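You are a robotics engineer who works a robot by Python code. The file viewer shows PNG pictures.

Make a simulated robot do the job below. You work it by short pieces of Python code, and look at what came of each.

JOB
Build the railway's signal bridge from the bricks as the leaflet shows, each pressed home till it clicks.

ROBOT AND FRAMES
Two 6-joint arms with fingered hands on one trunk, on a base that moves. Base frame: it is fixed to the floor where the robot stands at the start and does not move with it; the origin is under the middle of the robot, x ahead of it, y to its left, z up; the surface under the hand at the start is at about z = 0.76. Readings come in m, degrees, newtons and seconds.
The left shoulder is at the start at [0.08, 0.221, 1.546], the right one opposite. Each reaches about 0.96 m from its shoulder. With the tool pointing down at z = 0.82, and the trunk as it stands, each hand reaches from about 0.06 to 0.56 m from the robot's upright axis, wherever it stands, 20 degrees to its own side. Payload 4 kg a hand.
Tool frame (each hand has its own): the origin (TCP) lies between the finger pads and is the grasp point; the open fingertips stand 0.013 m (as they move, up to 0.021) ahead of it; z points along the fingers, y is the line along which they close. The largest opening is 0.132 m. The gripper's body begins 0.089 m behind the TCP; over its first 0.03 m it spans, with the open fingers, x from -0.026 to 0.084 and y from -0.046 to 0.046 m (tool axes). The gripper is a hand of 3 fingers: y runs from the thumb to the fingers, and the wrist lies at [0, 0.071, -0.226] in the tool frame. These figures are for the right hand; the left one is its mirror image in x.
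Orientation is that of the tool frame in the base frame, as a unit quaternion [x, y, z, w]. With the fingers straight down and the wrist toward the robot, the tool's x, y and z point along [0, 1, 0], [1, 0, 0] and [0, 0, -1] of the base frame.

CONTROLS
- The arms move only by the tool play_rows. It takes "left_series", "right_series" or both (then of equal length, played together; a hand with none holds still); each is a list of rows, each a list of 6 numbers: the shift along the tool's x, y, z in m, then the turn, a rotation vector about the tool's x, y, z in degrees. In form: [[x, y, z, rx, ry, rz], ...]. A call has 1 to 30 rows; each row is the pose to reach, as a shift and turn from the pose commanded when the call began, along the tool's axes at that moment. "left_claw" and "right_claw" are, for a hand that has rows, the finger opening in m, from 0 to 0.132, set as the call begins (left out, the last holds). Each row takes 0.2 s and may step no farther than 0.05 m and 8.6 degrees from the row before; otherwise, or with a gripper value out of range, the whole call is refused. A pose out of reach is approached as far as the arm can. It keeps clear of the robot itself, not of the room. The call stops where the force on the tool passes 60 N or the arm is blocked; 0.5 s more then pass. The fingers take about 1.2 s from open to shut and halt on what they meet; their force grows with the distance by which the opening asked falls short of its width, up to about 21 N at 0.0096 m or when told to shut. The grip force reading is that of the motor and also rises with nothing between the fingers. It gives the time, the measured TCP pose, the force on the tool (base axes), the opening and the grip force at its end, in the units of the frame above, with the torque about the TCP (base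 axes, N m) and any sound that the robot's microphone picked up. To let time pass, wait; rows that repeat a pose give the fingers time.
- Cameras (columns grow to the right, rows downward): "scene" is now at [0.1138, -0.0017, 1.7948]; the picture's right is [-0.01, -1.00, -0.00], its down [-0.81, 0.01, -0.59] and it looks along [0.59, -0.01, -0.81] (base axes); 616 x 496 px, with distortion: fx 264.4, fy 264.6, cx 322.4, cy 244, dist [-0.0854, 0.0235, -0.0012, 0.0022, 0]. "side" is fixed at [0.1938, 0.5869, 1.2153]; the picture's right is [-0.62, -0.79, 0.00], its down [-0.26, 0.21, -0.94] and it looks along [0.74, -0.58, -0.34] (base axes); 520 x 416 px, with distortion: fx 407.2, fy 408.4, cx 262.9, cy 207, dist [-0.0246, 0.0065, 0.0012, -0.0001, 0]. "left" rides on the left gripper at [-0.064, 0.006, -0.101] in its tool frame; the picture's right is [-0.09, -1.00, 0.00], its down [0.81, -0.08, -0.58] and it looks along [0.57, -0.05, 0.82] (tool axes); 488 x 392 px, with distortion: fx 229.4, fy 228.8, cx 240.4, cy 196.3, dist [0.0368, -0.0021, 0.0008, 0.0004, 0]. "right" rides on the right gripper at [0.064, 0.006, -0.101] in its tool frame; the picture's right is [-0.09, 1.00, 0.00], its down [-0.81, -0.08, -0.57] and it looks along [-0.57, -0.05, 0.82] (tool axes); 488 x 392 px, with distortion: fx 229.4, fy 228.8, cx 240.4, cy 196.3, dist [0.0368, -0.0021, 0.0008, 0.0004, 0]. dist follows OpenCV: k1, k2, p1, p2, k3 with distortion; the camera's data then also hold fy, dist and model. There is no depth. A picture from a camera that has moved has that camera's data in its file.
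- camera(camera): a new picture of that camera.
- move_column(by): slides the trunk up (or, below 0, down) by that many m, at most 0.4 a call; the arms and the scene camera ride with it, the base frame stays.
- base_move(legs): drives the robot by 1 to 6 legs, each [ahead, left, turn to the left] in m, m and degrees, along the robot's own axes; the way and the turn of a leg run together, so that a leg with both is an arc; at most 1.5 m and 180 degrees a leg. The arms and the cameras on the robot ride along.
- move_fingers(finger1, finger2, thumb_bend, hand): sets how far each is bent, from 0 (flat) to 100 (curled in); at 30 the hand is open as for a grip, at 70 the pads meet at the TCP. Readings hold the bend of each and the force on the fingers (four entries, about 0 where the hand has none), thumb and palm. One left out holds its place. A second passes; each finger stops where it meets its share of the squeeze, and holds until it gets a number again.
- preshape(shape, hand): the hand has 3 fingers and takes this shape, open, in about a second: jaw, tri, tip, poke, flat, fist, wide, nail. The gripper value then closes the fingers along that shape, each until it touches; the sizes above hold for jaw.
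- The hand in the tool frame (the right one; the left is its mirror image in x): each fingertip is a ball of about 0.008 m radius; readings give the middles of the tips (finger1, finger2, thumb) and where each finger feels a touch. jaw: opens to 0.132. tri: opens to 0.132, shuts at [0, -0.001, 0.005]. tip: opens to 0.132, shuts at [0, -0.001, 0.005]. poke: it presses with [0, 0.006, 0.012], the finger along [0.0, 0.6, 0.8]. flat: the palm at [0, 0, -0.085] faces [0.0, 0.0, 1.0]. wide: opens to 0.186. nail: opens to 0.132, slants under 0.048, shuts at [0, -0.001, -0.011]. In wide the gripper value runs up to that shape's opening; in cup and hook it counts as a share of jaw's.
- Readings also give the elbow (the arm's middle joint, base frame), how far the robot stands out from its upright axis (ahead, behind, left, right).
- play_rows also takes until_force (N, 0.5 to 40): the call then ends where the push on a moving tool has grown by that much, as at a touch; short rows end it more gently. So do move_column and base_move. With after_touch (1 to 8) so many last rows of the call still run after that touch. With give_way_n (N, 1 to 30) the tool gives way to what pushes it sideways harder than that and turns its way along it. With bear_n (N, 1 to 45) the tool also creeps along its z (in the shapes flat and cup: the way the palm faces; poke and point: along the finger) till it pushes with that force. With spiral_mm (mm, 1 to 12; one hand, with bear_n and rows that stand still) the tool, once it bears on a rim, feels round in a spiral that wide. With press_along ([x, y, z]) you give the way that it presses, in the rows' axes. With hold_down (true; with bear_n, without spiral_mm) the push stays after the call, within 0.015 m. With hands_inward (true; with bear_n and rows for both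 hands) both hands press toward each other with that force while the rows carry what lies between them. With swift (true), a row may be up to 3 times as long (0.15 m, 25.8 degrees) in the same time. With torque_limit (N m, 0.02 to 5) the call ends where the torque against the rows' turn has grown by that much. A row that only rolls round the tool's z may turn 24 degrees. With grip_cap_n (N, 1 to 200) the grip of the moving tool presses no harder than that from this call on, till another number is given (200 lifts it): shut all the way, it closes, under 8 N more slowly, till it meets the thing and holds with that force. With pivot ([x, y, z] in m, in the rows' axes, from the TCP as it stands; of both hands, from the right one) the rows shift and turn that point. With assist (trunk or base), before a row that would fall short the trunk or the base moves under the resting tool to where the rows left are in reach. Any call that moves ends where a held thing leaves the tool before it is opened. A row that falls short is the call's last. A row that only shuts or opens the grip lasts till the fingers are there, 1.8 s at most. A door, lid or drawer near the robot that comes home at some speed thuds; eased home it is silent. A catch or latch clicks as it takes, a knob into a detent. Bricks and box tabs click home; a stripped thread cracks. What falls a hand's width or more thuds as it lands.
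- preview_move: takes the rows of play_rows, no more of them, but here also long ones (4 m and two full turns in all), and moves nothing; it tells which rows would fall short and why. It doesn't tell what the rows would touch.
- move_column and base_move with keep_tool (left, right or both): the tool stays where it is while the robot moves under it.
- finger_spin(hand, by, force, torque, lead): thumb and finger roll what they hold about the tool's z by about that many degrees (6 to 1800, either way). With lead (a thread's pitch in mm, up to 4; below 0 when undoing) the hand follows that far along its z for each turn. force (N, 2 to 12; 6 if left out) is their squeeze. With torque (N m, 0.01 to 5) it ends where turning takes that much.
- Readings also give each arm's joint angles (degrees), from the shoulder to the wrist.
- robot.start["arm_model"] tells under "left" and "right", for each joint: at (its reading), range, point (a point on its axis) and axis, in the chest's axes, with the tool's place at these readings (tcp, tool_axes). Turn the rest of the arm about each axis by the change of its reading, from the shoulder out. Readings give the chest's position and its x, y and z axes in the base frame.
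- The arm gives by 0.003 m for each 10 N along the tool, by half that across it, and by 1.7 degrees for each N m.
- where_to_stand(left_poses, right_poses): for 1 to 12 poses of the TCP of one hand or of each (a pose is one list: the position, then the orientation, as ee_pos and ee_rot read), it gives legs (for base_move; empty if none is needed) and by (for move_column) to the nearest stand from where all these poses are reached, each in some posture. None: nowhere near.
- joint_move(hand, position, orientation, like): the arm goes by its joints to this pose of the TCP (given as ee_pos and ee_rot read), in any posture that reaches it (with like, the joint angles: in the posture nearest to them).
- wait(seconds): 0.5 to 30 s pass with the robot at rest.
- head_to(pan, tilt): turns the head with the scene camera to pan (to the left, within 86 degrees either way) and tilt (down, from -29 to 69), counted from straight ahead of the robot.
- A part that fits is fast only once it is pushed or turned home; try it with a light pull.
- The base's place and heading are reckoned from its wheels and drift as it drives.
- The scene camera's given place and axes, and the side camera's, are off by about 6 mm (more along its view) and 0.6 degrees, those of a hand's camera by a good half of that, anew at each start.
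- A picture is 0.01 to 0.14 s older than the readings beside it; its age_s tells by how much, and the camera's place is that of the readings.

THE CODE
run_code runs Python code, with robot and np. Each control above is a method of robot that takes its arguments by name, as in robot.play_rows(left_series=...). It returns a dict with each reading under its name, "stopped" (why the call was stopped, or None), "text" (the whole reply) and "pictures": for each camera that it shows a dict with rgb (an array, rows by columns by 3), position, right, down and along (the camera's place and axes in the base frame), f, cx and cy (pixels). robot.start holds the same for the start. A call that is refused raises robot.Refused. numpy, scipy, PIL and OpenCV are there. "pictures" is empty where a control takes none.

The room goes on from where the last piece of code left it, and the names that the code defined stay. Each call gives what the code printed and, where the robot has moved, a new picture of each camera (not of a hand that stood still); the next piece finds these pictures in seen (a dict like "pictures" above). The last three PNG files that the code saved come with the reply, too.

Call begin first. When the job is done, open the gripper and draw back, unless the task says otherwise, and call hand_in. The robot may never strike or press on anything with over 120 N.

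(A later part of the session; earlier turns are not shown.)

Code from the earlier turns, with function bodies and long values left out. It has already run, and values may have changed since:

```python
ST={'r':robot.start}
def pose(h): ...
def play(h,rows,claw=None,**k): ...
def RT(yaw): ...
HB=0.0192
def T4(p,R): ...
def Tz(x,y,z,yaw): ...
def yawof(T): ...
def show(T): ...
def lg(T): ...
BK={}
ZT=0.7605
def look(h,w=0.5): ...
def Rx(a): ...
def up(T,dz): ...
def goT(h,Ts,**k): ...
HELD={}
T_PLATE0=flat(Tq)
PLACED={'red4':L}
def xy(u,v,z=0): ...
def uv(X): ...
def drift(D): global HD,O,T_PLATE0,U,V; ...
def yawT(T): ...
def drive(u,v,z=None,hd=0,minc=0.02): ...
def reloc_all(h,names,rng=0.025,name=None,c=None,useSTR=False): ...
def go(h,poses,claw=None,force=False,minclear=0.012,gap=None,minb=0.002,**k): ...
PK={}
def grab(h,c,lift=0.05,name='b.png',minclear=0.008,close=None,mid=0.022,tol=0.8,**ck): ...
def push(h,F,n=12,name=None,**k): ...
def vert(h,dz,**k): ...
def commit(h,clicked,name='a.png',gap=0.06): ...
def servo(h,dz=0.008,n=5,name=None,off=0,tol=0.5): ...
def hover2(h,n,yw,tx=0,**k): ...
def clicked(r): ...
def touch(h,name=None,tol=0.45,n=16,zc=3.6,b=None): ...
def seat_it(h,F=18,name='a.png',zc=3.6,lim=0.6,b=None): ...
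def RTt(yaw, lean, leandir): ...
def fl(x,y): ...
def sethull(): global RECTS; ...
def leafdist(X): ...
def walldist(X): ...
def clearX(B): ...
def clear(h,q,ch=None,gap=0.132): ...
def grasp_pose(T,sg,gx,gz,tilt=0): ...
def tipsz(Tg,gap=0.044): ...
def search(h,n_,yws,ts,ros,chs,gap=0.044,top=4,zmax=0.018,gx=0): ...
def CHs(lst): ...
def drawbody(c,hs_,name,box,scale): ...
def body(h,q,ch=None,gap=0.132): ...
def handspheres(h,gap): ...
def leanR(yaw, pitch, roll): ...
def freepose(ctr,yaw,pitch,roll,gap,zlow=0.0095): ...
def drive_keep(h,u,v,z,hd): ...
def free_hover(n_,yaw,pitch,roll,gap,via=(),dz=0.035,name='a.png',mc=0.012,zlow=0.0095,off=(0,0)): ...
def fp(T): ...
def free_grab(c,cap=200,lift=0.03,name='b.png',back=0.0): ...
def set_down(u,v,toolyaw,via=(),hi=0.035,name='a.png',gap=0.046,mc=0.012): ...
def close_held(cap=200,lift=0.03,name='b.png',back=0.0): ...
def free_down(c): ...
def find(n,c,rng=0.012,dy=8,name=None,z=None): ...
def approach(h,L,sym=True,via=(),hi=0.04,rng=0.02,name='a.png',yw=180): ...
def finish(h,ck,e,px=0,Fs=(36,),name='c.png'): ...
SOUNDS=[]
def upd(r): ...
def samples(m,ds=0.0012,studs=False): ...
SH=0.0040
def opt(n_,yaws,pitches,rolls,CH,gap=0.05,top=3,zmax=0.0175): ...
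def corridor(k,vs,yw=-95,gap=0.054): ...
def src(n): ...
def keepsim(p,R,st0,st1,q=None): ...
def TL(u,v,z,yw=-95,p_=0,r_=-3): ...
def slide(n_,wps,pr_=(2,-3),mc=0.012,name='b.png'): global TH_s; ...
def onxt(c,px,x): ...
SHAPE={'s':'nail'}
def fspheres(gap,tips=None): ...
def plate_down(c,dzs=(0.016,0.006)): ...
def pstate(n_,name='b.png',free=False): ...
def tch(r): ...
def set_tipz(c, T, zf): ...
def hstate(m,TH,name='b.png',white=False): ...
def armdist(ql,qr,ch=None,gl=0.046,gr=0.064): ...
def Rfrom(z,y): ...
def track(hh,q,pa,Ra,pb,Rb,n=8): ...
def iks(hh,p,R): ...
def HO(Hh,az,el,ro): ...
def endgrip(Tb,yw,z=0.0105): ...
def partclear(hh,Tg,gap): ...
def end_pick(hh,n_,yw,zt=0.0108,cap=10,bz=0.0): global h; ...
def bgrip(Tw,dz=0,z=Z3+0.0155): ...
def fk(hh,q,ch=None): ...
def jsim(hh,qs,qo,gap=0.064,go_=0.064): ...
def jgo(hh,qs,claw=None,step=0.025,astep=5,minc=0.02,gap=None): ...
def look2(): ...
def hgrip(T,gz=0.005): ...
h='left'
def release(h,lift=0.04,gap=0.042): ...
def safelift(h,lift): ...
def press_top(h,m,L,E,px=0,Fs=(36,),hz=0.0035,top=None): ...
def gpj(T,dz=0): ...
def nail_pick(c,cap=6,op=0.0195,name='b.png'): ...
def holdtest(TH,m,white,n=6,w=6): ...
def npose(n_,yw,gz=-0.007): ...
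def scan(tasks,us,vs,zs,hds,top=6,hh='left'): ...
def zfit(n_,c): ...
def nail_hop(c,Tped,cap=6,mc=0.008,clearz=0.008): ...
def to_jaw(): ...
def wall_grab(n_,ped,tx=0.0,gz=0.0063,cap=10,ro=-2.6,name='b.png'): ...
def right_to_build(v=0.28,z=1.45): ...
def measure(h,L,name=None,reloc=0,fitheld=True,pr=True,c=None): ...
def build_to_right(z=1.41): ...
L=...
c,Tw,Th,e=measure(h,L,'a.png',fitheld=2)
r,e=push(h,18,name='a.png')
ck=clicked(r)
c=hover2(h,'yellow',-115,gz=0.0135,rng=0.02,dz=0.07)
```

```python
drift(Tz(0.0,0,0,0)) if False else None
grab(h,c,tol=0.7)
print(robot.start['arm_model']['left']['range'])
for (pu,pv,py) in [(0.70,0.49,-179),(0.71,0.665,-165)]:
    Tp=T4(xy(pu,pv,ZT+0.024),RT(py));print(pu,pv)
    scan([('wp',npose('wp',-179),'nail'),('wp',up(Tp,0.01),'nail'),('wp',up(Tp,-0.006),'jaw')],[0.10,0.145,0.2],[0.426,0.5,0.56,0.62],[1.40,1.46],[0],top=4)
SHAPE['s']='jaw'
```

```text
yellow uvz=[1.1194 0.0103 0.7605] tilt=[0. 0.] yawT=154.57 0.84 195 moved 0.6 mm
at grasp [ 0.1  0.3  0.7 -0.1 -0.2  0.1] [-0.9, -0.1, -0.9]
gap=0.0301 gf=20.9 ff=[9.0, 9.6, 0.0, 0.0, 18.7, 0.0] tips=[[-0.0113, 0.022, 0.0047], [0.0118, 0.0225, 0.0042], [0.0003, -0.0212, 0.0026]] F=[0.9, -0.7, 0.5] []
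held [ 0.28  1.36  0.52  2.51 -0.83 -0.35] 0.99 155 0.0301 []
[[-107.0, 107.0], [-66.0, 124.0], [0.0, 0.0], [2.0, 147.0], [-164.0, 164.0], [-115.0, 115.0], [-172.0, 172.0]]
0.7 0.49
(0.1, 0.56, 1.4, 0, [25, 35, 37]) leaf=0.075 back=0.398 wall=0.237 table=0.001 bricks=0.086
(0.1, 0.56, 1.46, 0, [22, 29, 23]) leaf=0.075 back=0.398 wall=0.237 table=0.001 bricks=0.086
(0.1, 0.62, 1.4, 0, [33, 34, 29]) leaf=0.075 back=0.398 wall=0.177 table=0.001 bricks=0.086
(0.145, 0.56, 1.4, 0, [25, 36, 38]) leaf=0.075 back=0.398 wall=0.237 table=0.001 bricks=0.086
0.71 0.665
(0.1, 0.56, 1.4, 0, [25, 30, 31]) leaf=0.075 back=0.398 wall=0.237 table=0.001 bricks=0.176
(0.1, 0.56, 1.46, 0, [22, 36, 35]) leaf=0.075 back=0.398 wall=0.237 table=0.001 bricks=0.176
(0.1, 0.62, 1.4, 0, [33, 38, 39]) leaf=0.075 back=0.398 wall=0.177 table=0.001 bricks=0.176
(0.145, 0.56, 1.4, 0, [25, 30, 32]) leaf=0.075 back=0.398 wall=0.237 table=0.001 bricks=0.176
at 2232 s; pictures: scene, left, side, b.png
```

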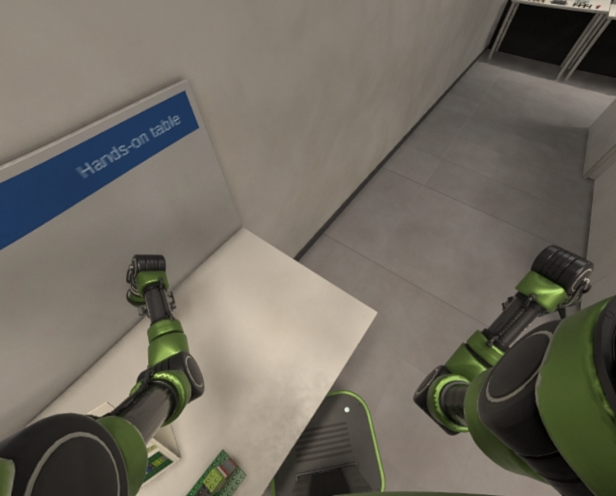

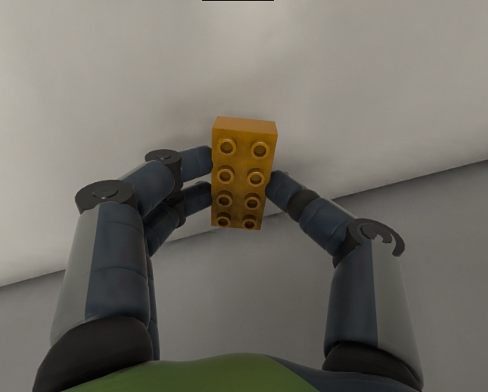

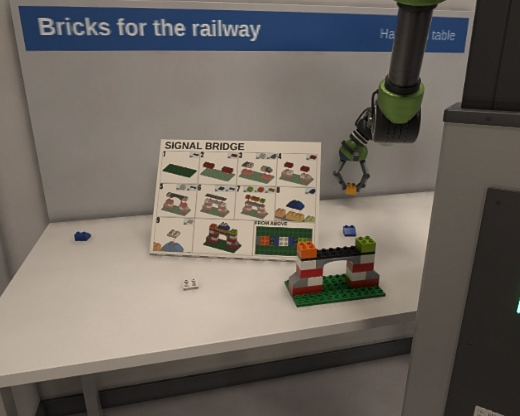

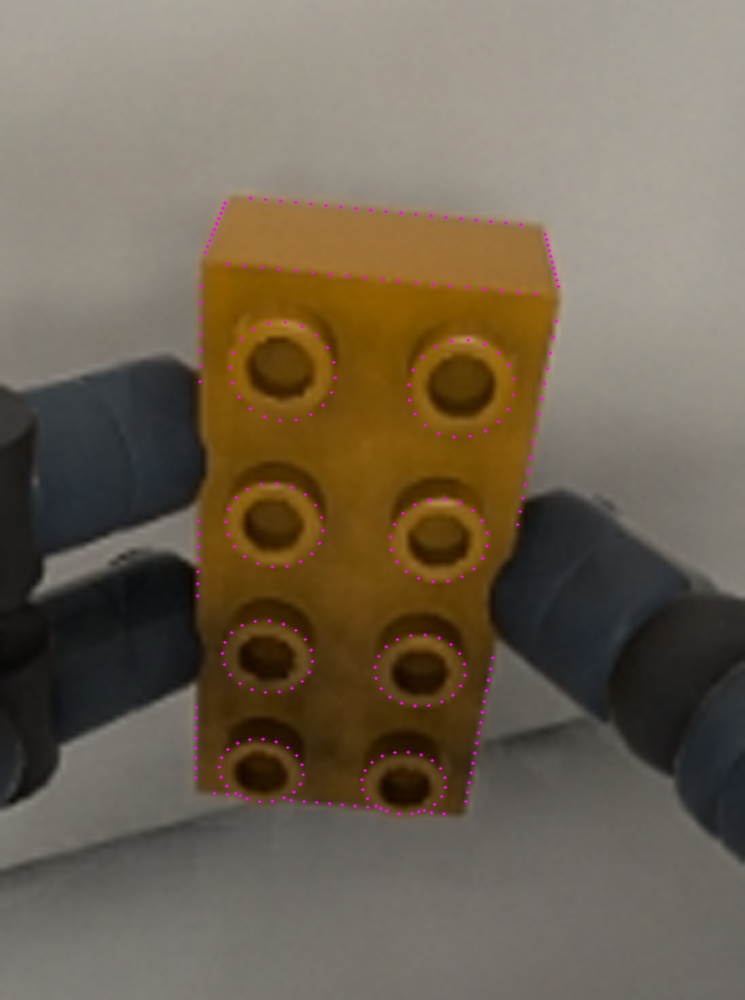

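```python
right_to_build(0.42,1.45)
print({k:v for k,v in ST['r'].items() if 'head' in k or 'stands' in k or 'extent' in k})
print([k for k in ST['r'].keys()])
```

```text
stand (array([0.2058, 0.0834]), -74.1) 1.4453
stand (array([0.1692, 0.4165]), -27.8) 1.446
[0.6494 0.5157 0.9791] -129.9740888184344
{'robot x, y, heading': [0.3439, 0.3182, -27.8], 'stands out': [0.532, 0.29, 0.315, 0.654], 'head pan, tilt': [-9.9, 54.0]}
['stopped', 'text', 'time_s', 'left_ee_pos', 'left_ee_rot', 'left_ft_force', 'left_wrist_torque', 'left_finger_gap', 'left_gripper_force', 'left_shape', 'left_bend', 'left_finger forces', 'left_fingertips', 'left_touch', 'left_joint angles', 'left_elbow', 'right_ee_pos', 'right_ee_rot', 'right_ft_force', 'right_wrist_torque', 'right_finger_gap', 'right_gripper_force', 'right_shape', 'right_bend', 'right_finger forces', 'right_fingertips', 'right_joint angles', 'right_elbow', 'trunk travel left (down, up)', 'robot x, y, heading', 'stands out', 'chest position', 'chest axes', 'head pan, tilt', 'pictures']
at 2246 s; pictures: scene, right, left, side
```

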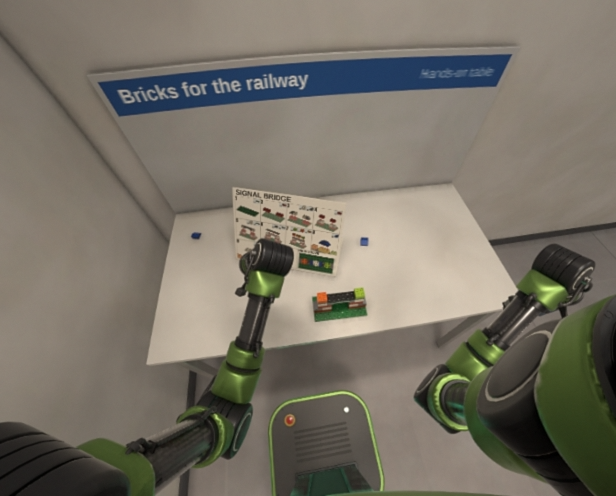

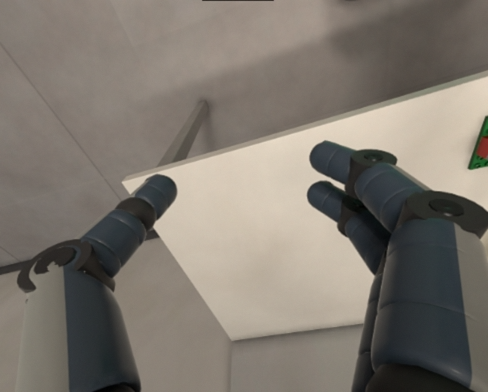

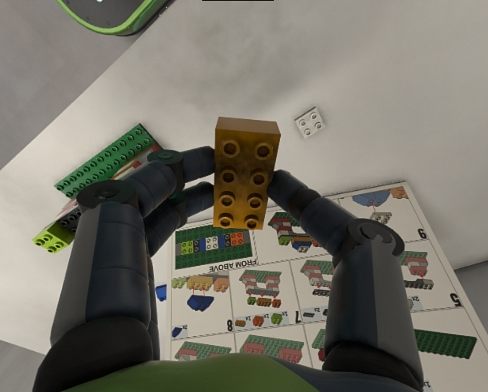

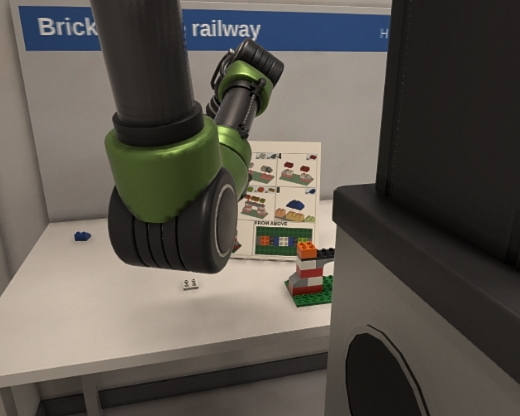

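```python
Tp=T4(xy(0.70,0.49,ZT+0.024),RT(-179))
res=scan([('wp',npose('wp',-179),'nail'),('wp',up(npose('wp',-179),0.05),'nail'),('wp',up(Tp,0.01),'nail'),('wp',up(Tp,-0.006),'jaw'),('wp',up(Tp,0.05),'jaw')],[0.2,0.22,0.25],[0.48,0.52,0.56],[1.42,1.46,1.5],[0,-10,-20],top=12)
SHAPE['s']='jaw'
print(uv(np.array([0.1938,0.5869,1.2153])))
```

```text
(0.2, 0.52, 1.46, 0, [27, 22, 40, 41, 36]) leaf=0.075 back=0.398 wall=0.277 table=0.001 bricks=0.086
(0.2, 0.52, 1.5, 0, [25, 26, 37, 34, 40]) leaf=0.075 back=0.398 wall=0.277 table=0.001 bricks=0.086
(0.2, 0.56, 1.42, 0, [30, 26, 41, 43, 37]) leaf=0.075 back=0.398 wall=0.237 table=0.001 bricks=0.086
(0.2, 0.56, 1.46, 0, [33, 29, 44, 42, 41]) leaf=0.075 back=0.398 wall=0.237 table=0.001 bricks=0.086
(0.2, 0.56, 1.5, 0, [26, 33, 38, 35, 44]) leaf=0.075 back=0.398 wall=0.237 table=0.001 bricks=0.086
(0.22, 0.52, 1.46, 0, [28, 24, 41, 42, 37]) leaf=0.075 back=0.398 wall=0.277 table=0.001 bricks=0.086
(0.22, 0.52, 1.5, 0, [26, 27, 38, 36, 41]) leaf=0.075 back=0.398 wall=0.277 table=0.001 bricks=0.086
(0.22, 0.56, 1.42, 0, [31, 27, 42, 44, 39]) leaf=0.075 back=0.398 wall=0.237 table=0.001 bricks=0.086
(0.22, 0.56, 1.46, 0, [35, 30, 46, 43, 42]) leaf=0.075 back=0.398 wall=0.237 table=0.001 bricks=0.086
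(0.22, 0.56, 1.5, 0, [28, 34, 39, 37, 46]) leaf=0.075 back=0.398 wall=0.237 table=0.001 bricks=0.086
(0.25, 0.52, 1.42, 0, [26, 23, 40, 41, 36]) leaf=0.075 back=0.398 wall=0.277 table=0.001 bricks=0.086
(0.25, 0.52, 1.46, 0, [30, 26, 44, 44, 40]) leaf=0.075 back=0.398 wall=0.277 table=0.001 bricks=0.086
[-0.0895  0.5833  1.2153]
at 2246 s; pictures: none, as the robot has not moved
```

```python
p,R=pose(h);go(h,[(xy(0.60,0.44,0.97),RT(-155))])
drive(0.25,0.52,1.46,0)
goT(h,[T4(xy(0.66,0.47,0.90),RT(-179))])
c=look(h);c=reloc_all(h,[],name='a.png',useSTR=True,c=c)
print({k:(np.round(uv(v['T'][:3,3]),3),round(yawT(v['T']))) for k,v in BK.items() if k not in PLACED},ST['r'][h+'_joint angles'])
```

```text
stand (array([0.2476, 0.518 ]), -28.1) 1.4588
map shift [-0.4 -3.3  0.   0.   0.  -0.4] 0.77 849
{'blue1': (array([1.059, 0.843, 0.76 ]), 74), 'wp': (array([0.73 , 0.579, 0.76 ]), 180), 'blue2': (array([0.897, 0.119, 0.76 ]), -105)} [-46.0, -0.9, 0.0, 104.3, -28.8, -75.5, -132.4]
at 2253 s; pictures: scene, right, left, side, a.png
```

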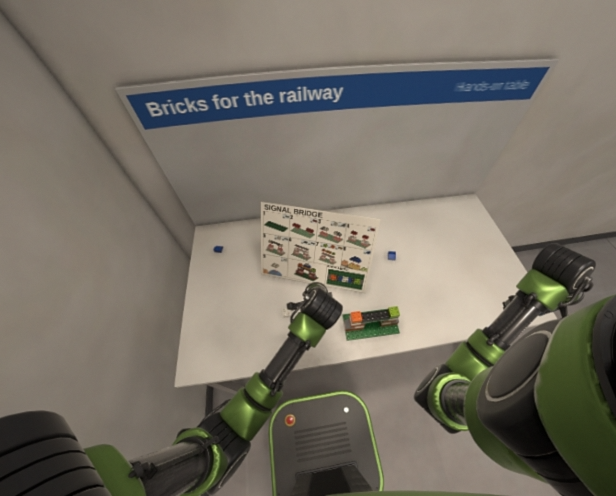

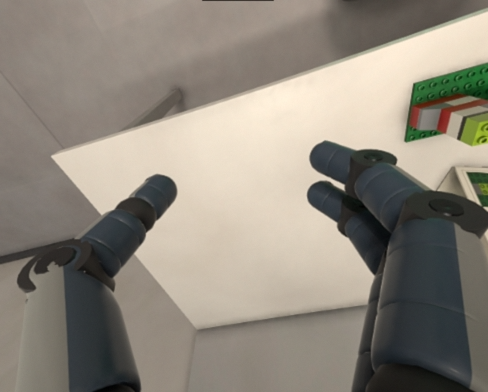

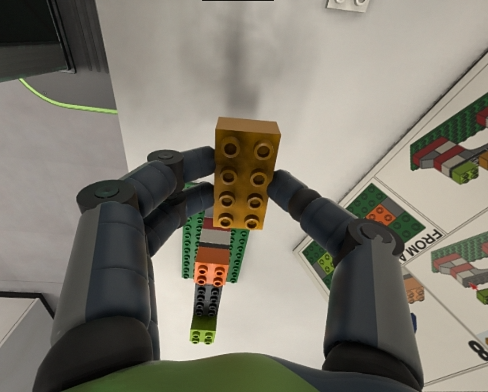

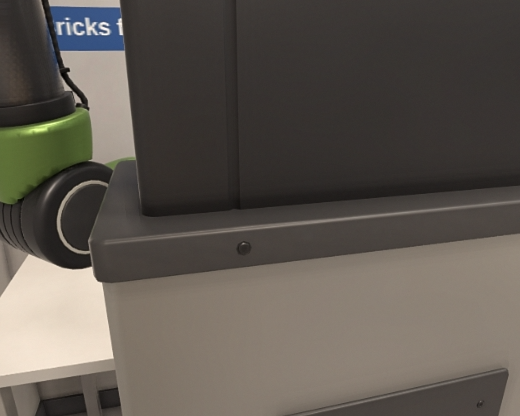

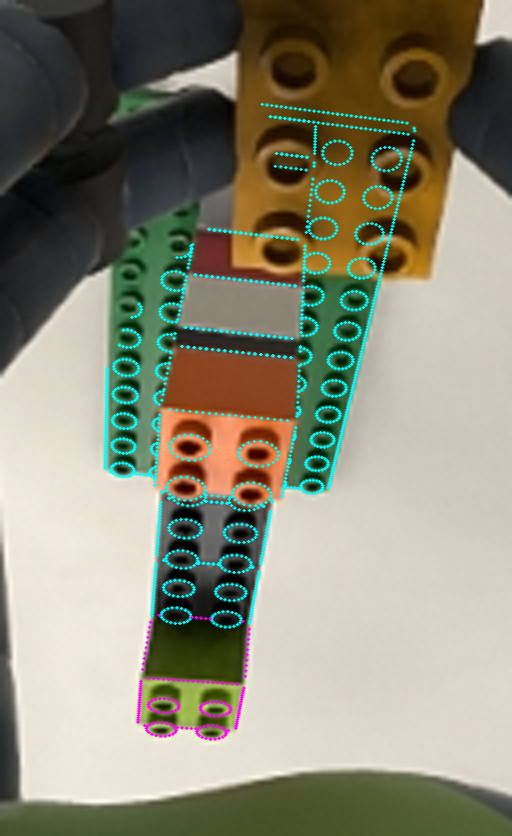

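```python
set_down(0.705,0.492,-179)
print(ST['r'][h+'_finger forces'])
```

```text
down ["stopped in row 10 (left hand): the force on the tool changed by as much as was asked; the commanded pose now lies on the row's line, as far along as the tool got"] [0.7037 0.4927 0.76  ]
yellow uvz=[0.7058 0.4923 0.7605] tilt=[0. 0.] yawT=91.25 0.95 199 moved 2.1 mm
[0.0, 0.0, 0.1, 0.1, 0.0, 0.1]
at 2263 s; pictures: scene, left, side, a.png
```

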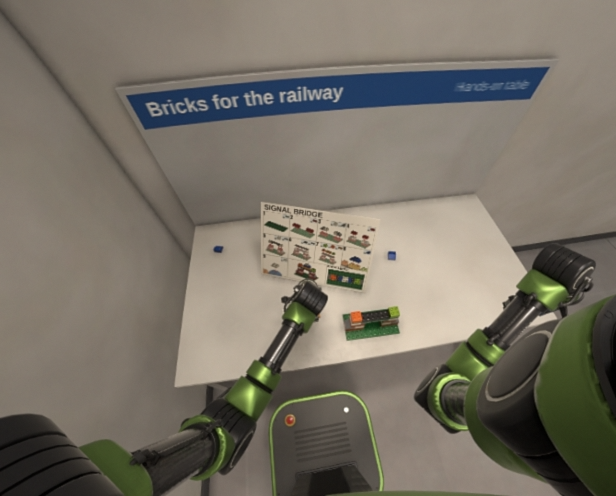

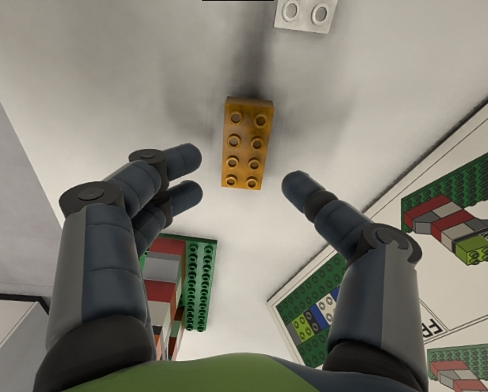

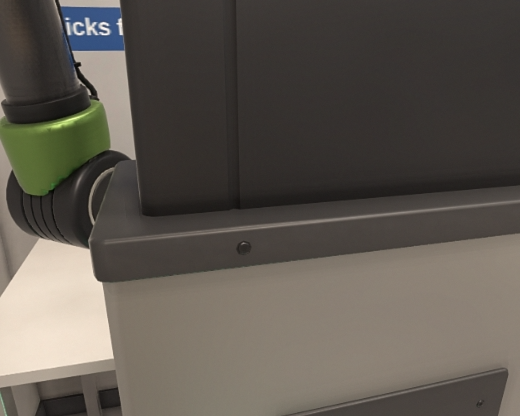

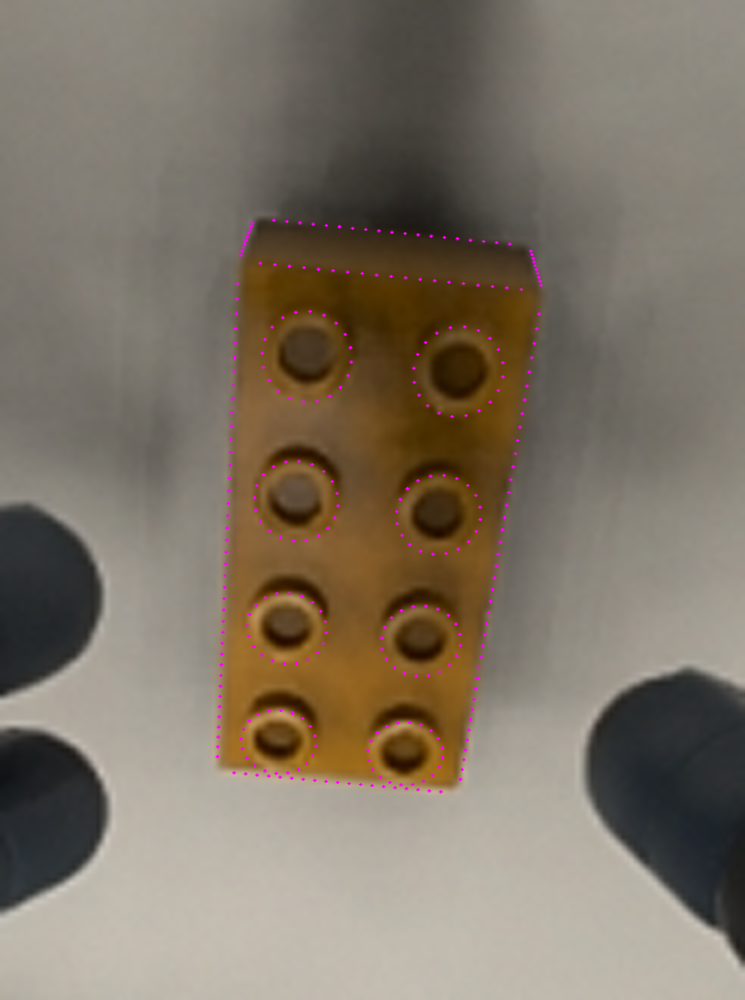

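```python
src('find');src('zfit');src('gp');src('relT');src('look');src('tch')
r=vert(h,0.02)
r=upd(robot.preshape(shape='nail',hand=h));SHAPE['s']='nail';r=play(h,[[0]*6]*6,0.044)
c=look(h);T,inf=find('yellow',c,0.004,2);BK['yellow']['T']=T
c=hover2(h,'wp',-179,gz=-0.007,gap=0.044,dz=0.04,via=[T4(xy(0.73,0.57,0.83),RT(-179))])
print(ST['r'][h+'_joint angles'])
```

```text
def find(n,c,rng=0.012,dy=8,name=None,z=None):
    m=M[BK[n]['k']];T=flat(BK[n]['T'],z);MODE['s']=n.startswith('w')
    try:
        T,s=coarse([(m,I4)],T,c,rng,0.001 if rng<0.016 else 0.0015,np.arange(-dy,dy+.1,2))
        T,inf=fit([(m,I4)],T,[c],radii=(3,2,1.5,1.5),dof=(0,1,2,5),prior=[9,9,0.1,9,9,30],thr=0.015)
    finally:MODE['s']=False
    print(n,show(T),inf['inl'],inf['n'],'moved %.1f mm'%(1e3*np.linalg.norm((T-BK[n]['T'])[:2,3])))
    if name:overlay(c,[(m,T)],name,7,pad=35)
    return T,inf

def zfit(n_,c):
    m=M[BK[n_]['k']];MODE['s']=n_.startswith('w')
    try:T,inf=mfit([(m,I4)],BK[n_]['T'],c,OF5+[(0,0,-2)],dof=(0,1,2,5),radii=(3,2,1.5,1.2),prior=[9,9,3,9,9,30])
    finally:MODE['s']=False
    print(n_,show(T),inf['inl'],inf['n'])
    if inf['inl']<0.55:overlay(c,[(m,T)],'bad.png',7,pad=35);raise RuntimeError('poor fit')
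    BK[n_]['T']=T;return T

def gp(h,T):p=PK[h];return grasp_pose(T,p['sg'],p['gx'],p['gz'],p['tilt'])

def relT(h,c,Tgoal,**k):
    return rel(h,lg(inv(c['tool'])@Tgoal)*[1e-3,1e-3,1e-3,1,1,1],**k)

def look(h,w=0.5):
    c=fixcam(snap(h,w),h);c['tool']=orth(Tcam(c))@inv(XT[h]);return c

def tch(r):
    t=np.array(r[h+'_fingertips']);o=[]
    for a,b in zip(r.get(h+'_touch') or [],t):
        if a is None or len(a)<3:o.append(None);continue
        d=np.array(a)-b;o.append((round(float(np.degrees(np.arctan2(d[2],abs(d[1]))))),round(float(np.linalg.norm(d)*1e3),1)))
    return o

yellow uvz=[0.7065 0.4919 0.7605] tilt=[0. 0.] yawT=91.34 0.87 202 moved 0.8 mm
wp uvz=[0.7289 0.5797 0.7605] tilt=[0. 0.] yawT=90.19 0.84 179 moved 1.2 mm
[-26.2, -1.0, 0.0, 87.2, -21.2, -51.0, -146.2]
at 2270 s; pictures: scene, left, side, a.png
```

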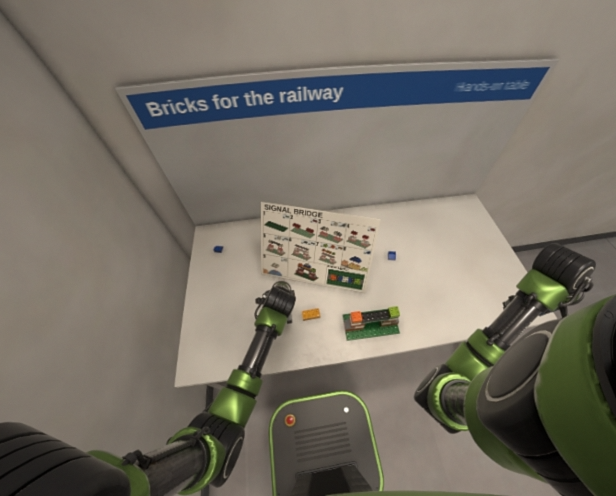

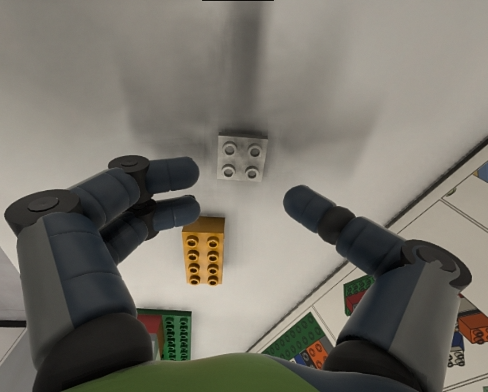

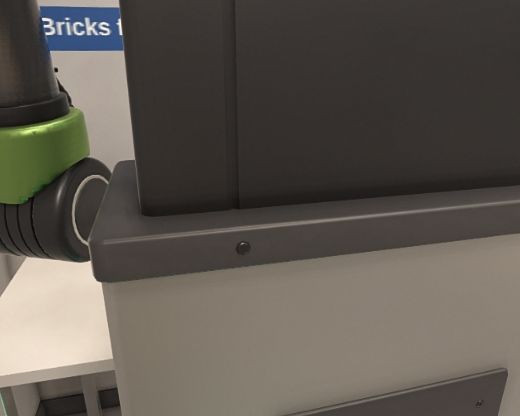

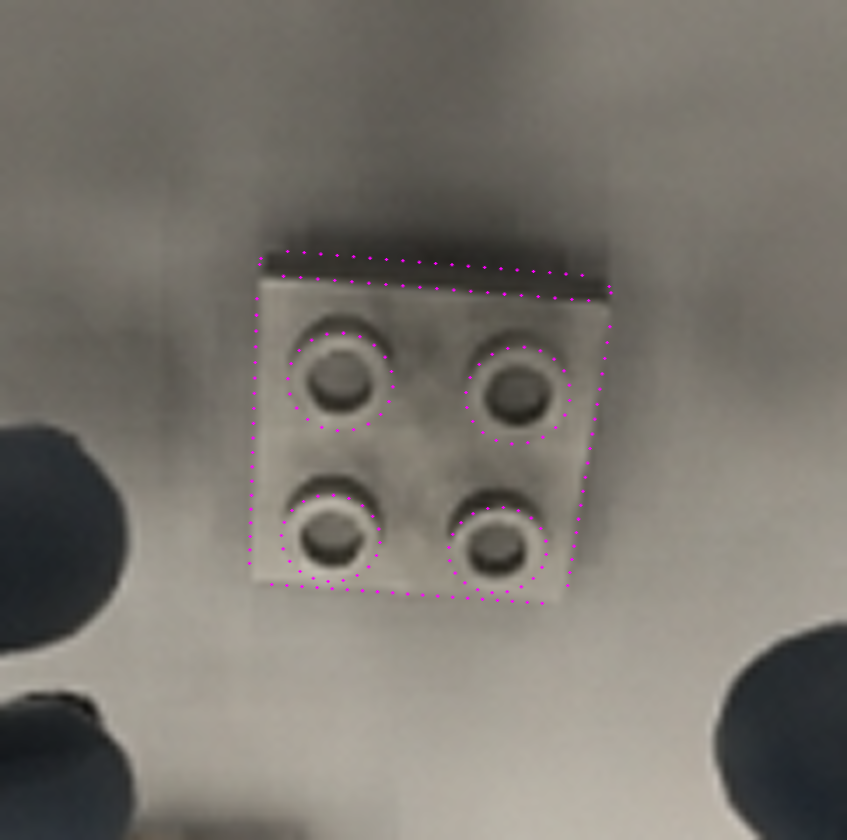

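```python
T,inf=find('yellow',c,0.003,2)
PK[h]['pyaw']=-179
c=nail_hop(c,BK['yellow']['T']@Tz(0.008,0,HB+SH,0))
c,T=pstate('wp',free=True)
```

```text
yellow uvz=[0.7056 0.4922 0.7605] tilt=[0. 0.] yawT=91.05 0.94 226 moved 0.9 mm
wp uvz=[0.729  0.5789 0.7586] tilt=[0. 0.] yawT=90.10 0.93 173
wp uvz=[0.7299 0.5796 0.7596] tilt=[0. 0.] yawT=90.10 0.95 171
wp uvz=[0.7296 0.5798 0.7593] tilt=[0. 0.] yawT=90.06 0.89 160
hop path True 26 leaf=0.091 back=0.405 wall=0.279 table=0.020 bricks=0.013
shut gap=0.0248 gf=5.1 ff=[2.4, 2.0, 0.0, 0.0, 3.6, 0.0] tips=[[-0.0117, 0.0203, -0.0113], [0.0124, 0.0208, -0.0104], [-0.0008, -0.0197, -0.013]] F=[-0.9, 1.3, 3.8] [(47, 7.2), (37, 7.4), (63, 6.7)]
lifted [-0.08, 0.03, -0.11] 0.0236 [1.9, 1.9, 0.0, 0.0, 4.1, 0.0] [(54, 9.1), (57, 9.2), (84, 9.3)] []
["stopped in row 7 (left hand): the force on the tool changed by as much as was asked; the commanded pose now lies on the row's line, as far along as the tool got"] gap=0.0227 gf=6.6 ff=[1.9, 1.9, 0.0, 0.1, 4.1, 0.0] tips=[[-0.012, 0.0192, -0.0098], [0.011, 0.019, -0.0099], [0.0001, -0.0193, -0.0131]] F=[0.0, -0.7, -0.7]
gap=0.0282 gf=0.0 ff=[0.0, 0.1, 0.1, 0.0, 0.1, 0.0] tips=[[-0.0117, 0.0224, -0.01], [0.0121, 0.0218, -0.0096], [0.0, -0.0225, -0.0123]] F=[-0.2, -0.1, 0.0]
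gap=0.0437 gf=0.0 ff=[0.1, 0.0, 0.0, 0.0, 0.0, 0.0] tips=[[-0.0121, 0.0298, -0.0111], [0.0119, 0.0298, -0.0112], [0.0006, -0.0308, -0.0115]] F=[-1.0, -0.3, 0.8]
uvz=[0.7056 0.5011 0.7826] tilt=[ 0.58 -0.12] yawT=91.00 0.81 159 F [0.3, 0.21, -0.26] gap 0.0437 ff [0.0, 0.0, 0.1, 0.1, 0.1, 0.0] tcp z 58.4
[[10.0, 32.7, 47.1], [-14.0, 32.5, 47.0], [-2.2, -28.0, 48.0]]
at 2294 s; pictures: scene, left, side, b.png
```

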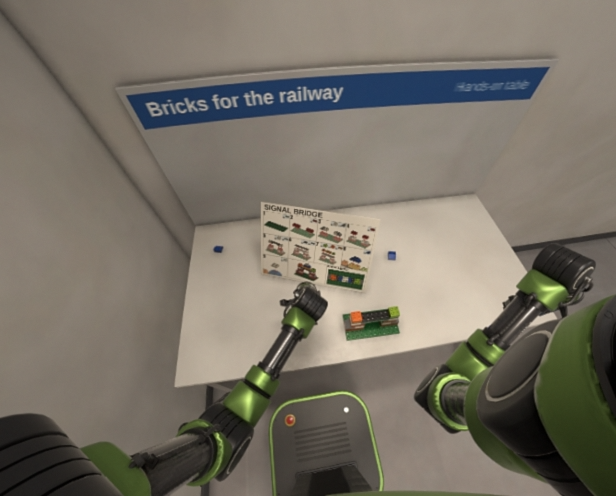

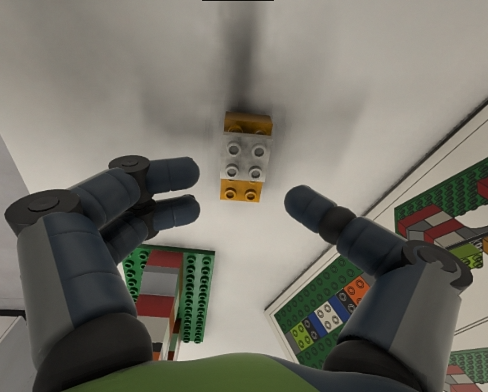

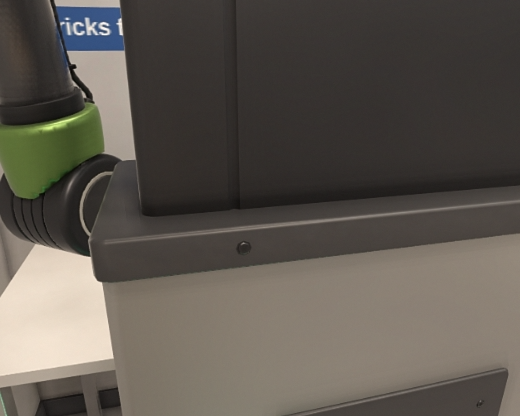

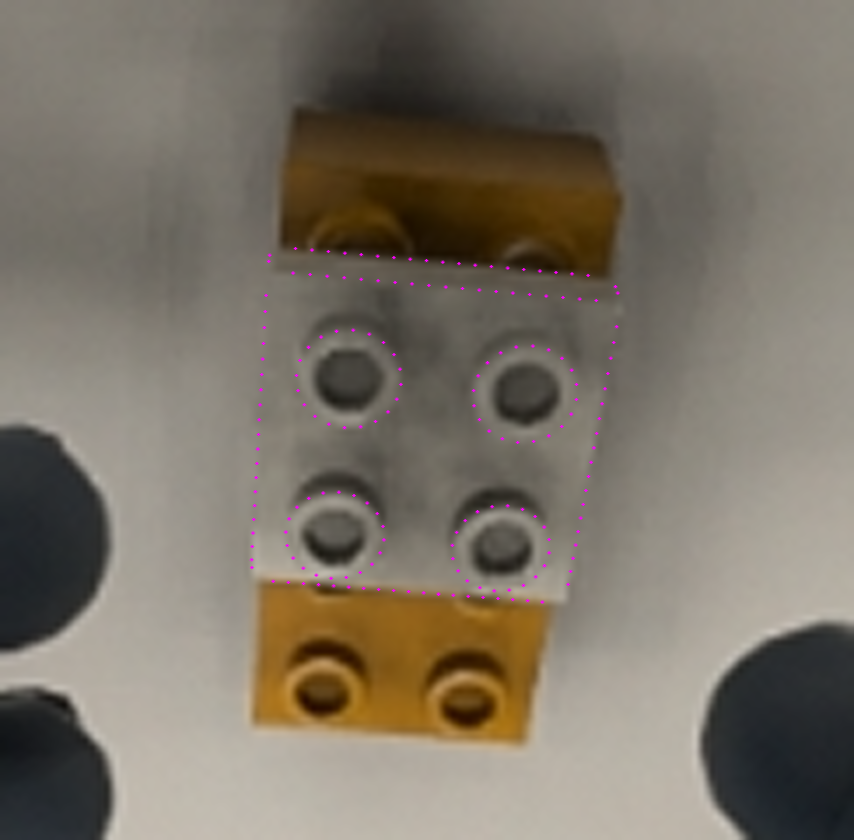

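```python
BK['wp']['T']=Tz(*T[:3,3],yawof(T))
r=vert(h,0.02);to_jaw()
c=wall_grab('wp','yellow',tx=0.0,ro=-2)
```

```text
0.025 uvz=[0.7059 0.5019 0.7822] tilt=[0. 0.] yawT=90.98 0.87 [-0.6 -0.3 -0.6  0.  -0.4  0.3]
0.008 uvz=[0.7058 0.5012 0.7836] tilt=[0. 0.] yawT=91.33 0.82 [ 0.4  0.4 -0.8  0.1  0.2 -0.4]
0.0 uvz=[0.7055 0.5007 0.7829] tilt=[0. 0.] yawT=91.04 0.87 [-0.2 -0.8 -0.1 -0.1 -0.1  0.2]
0.0 uvz=[0.7055 0.5007 0.7837] tilt=[0. 0.] yawT=91.08 0.89 [-0.2  0.4  0.6 -0.  -0.1 -0.3]
gap=0.0273 gf=9.4 ff=[5.1, 5.7, 0.1, 0.1, 10.7, 0.1] tips=[[-0.0122, 0.0232, 0.0044], [0.0117, 0.0222, 0.0058], [0.0001, -0.0207, 0.0037]] F=[0.4, -0.5, -0.4] [(13, 5.8), (-17, 5.7), (-2, 5.9)]
2307.7 [-0.0005 -0.0011  0.0106] uvz=[0.7045 0.5007 0.7847] tilt=[-0.85  1.57] yawT=91.46 0.93 gap 0.0273 ff [5.0, 10.7] [[22.1, 7.7], [21.5, 5.7], [-21.6, 5.9]]
2309.4 [-0.0005 -0.0012  0.0109] uvz=[0.705  0.4999 0.7943] tilt=[-1.72  2.53] yawT=91.73 0.99 gap 0.0273 ff [4.8, 10.6] [[22.0, 8.6], [21.5, 6.1], [-21.6, 5.8]]
[(14, 6.5), (-18, 5.6), (4, 6.4)] [0.07, 0.04, 0.04]
yellow uvz=[0.7057 0.4914 0.7605] tilt=[0. 0.] yawT=90.84 0.7 155 moved 0.9 mm
at 2309 s; pictures: scene, left, side, b.png
```

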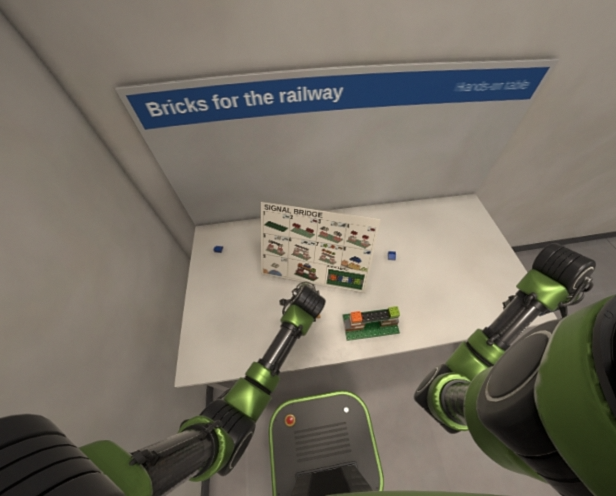

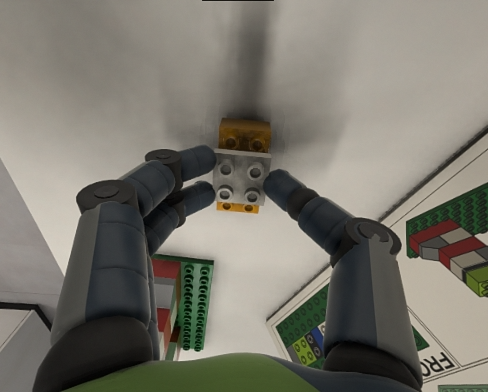

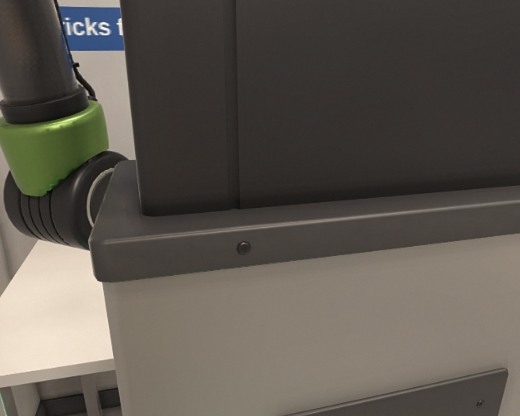

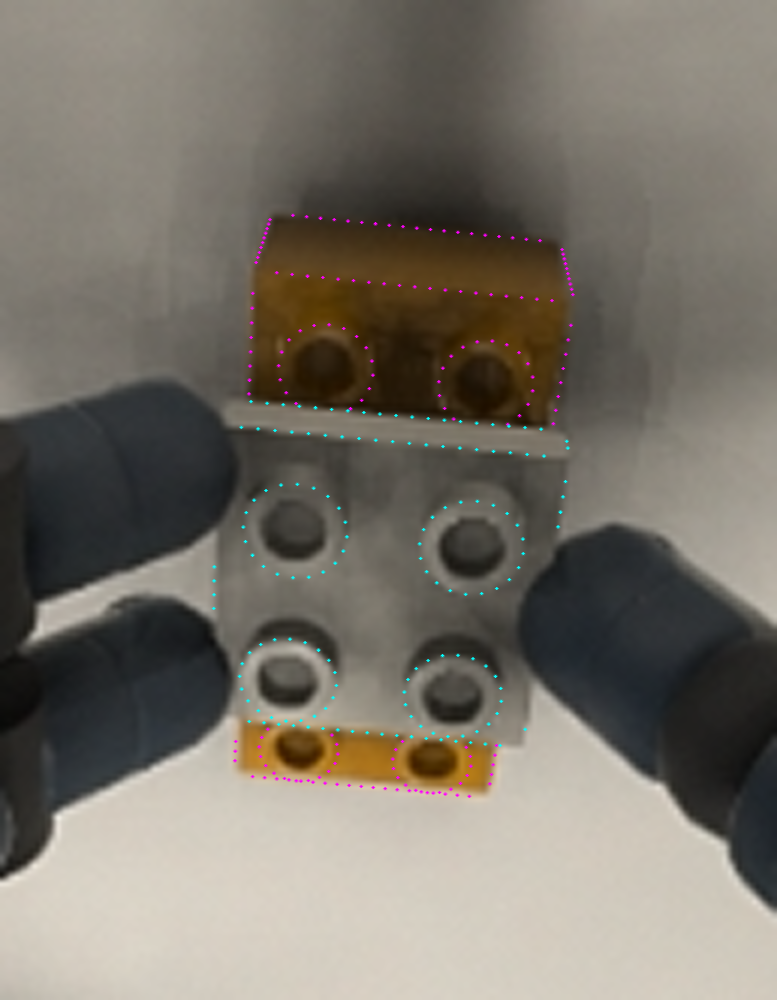

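```python
m=HELD[h]['m'];TH=HELD[h]['TH']
for i in range(4):
    r=upd(robot.wait(seconds=3));c,TH=hstate(m,TH,'b.png',True);print(tch(ST['r']),lg(TH@T4([0,0,0],Rx(180))).round(1))
HELD[h]['TH']=TH
```

```text
2312.9 [ 0.0007 -0.0022  0.0111] uvz=[0.7043 0.499  0.7939] tilt=[-1.79  3.01] yawT=91.62 0.58 gap 0.0 ff [0.0, 0.0] [[2.3, 8.3], [3.4, 6.8], [-7.6, 8.2]]
[] [  1.3   1.4  11.1   4.6  -6.1 179.1]
2316.4 [ 0.0016 -0.0023  0.0112] uvz=[0.7044 0.4981 0.7938] tilt=[-2.03  3.08] yawT=91.47 0.7 gap 0.0 ff [0.0, 0.0] [[0.6, 8.7], [0.9, 6.6], [-5.8, 8.5]]
[] [  2.2   1.5  11.2   4.7  -6.4 179.2]
2319.9 [ 0.0015 -0.0024  0.0112] uvz=[0.7042 0.4983 0.7938] tilt=[-2.2   3.05] yawT=90.92 0.7 gap 0.0 ff [0.1, 0.1] [[0.6, 8.7], [0.7, 6.6], [-5.9, 8.5]]
[] [  2.1   1.6  11.2   4.7  -6.7 179.8]
2323.5 [ 0.0014 -0.0025  0.0111] uvz=[0.7041 0.4984 0.7938] tilt=[-2.36  2.95] yawT=90.49 0.75 gap 0.0 ff [0.0, 0.1] [[0.6, 8.6], [0.5, 6.7], [-6.0, 8.5]]
[] [   1.9    1.7   11.2   -4.5    6.9 -179.4]
at 2323 s; pictures: scene, left, side, b.png
```

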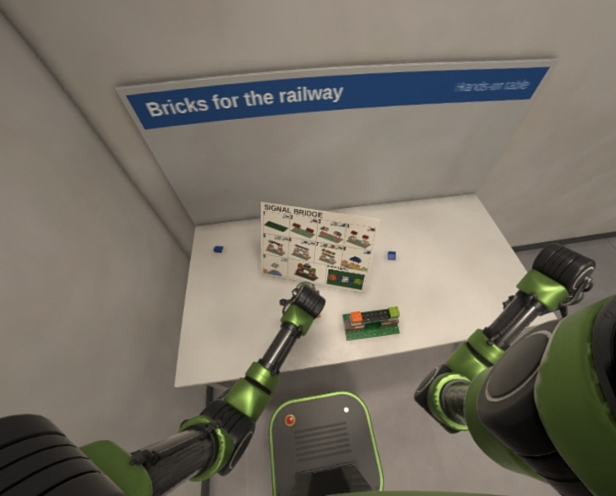

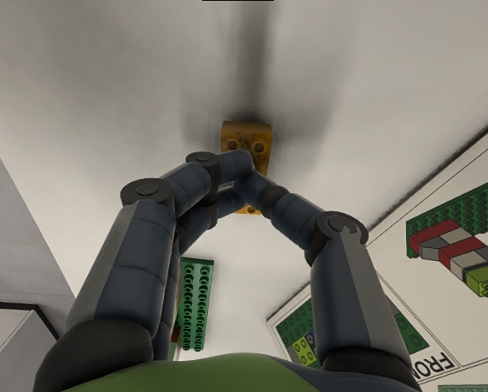

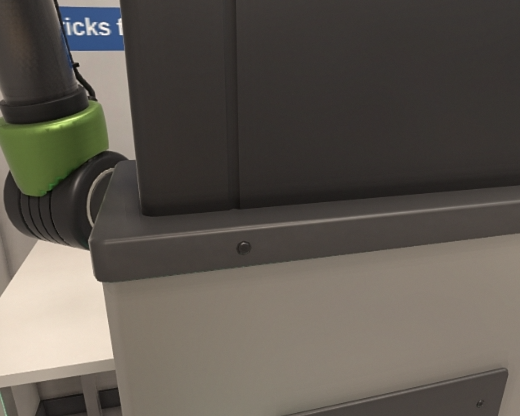

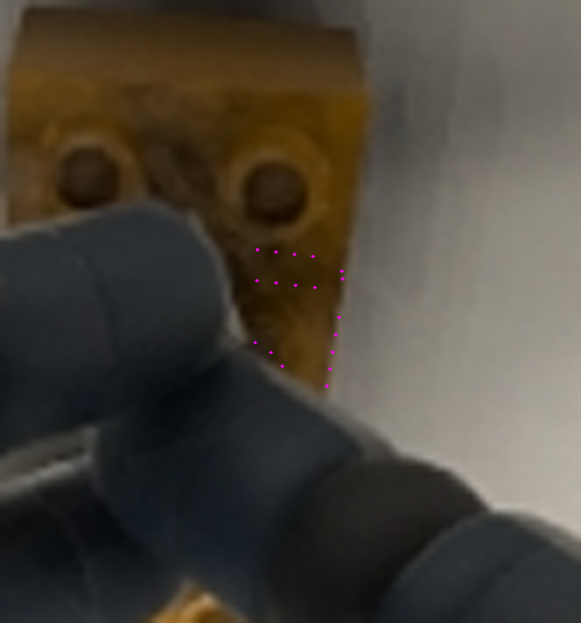

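```python
print(SOUNDS[-4:]);print(ST['r']['text'][-600:])
r=vert(h,0.06);goT(h,[T4(xy(0.66,0.52,0.97),RT(-165))],claw=0.10)
from PIL import Image
c=robot.camera(camera='scene')['pictures']['scene'];Image.fromarray(c['rgb']).resize((1232,992),Image.LANCZOS).save('a.png')
```

```text
[(1900.6, 'heard: click'), (2036.4, 'heard: click'), (2116.7, 'heard: click'), (2199.5, 'heard: click')]
ce: 0.1
right_shape: jaw
right_bend: [49.0, 49.0, 49.0]
right_finger forces: [0.0, 0.0, 0.0, 0.0, 0.0, 0.0]
right_fingertips: [[0.0119, 0.0415, 0.005], [-0.0119, 0.0429, 0.0063], [-0.0005, -0.0439, 0.0041]]
right_joint angles: [55.4, 4.0, 0.0, 126.6, -28.8, -99.5, -146.0]
right_elbow: [0.4327, 0.0749, 1.088]
trunk travel left (down, up): [-0.711, 0.129]
robot x, y, heading: [0.4608, 0.3709, -28.1]
stands out: [0.515, 0.29, 0.32, 0.654]
chest position: [0.4628, 0.3676, 1.4592]
chest axes: [[0.8828, -0.4697, -0.0015], [0.4697, 0.8828, 0.0011], [0.0008, -0.0017, 1.0]]
head pan, tilt: [-9.9, 54.0]
at 2326 s; pictures: scene, left, side, a.png
```

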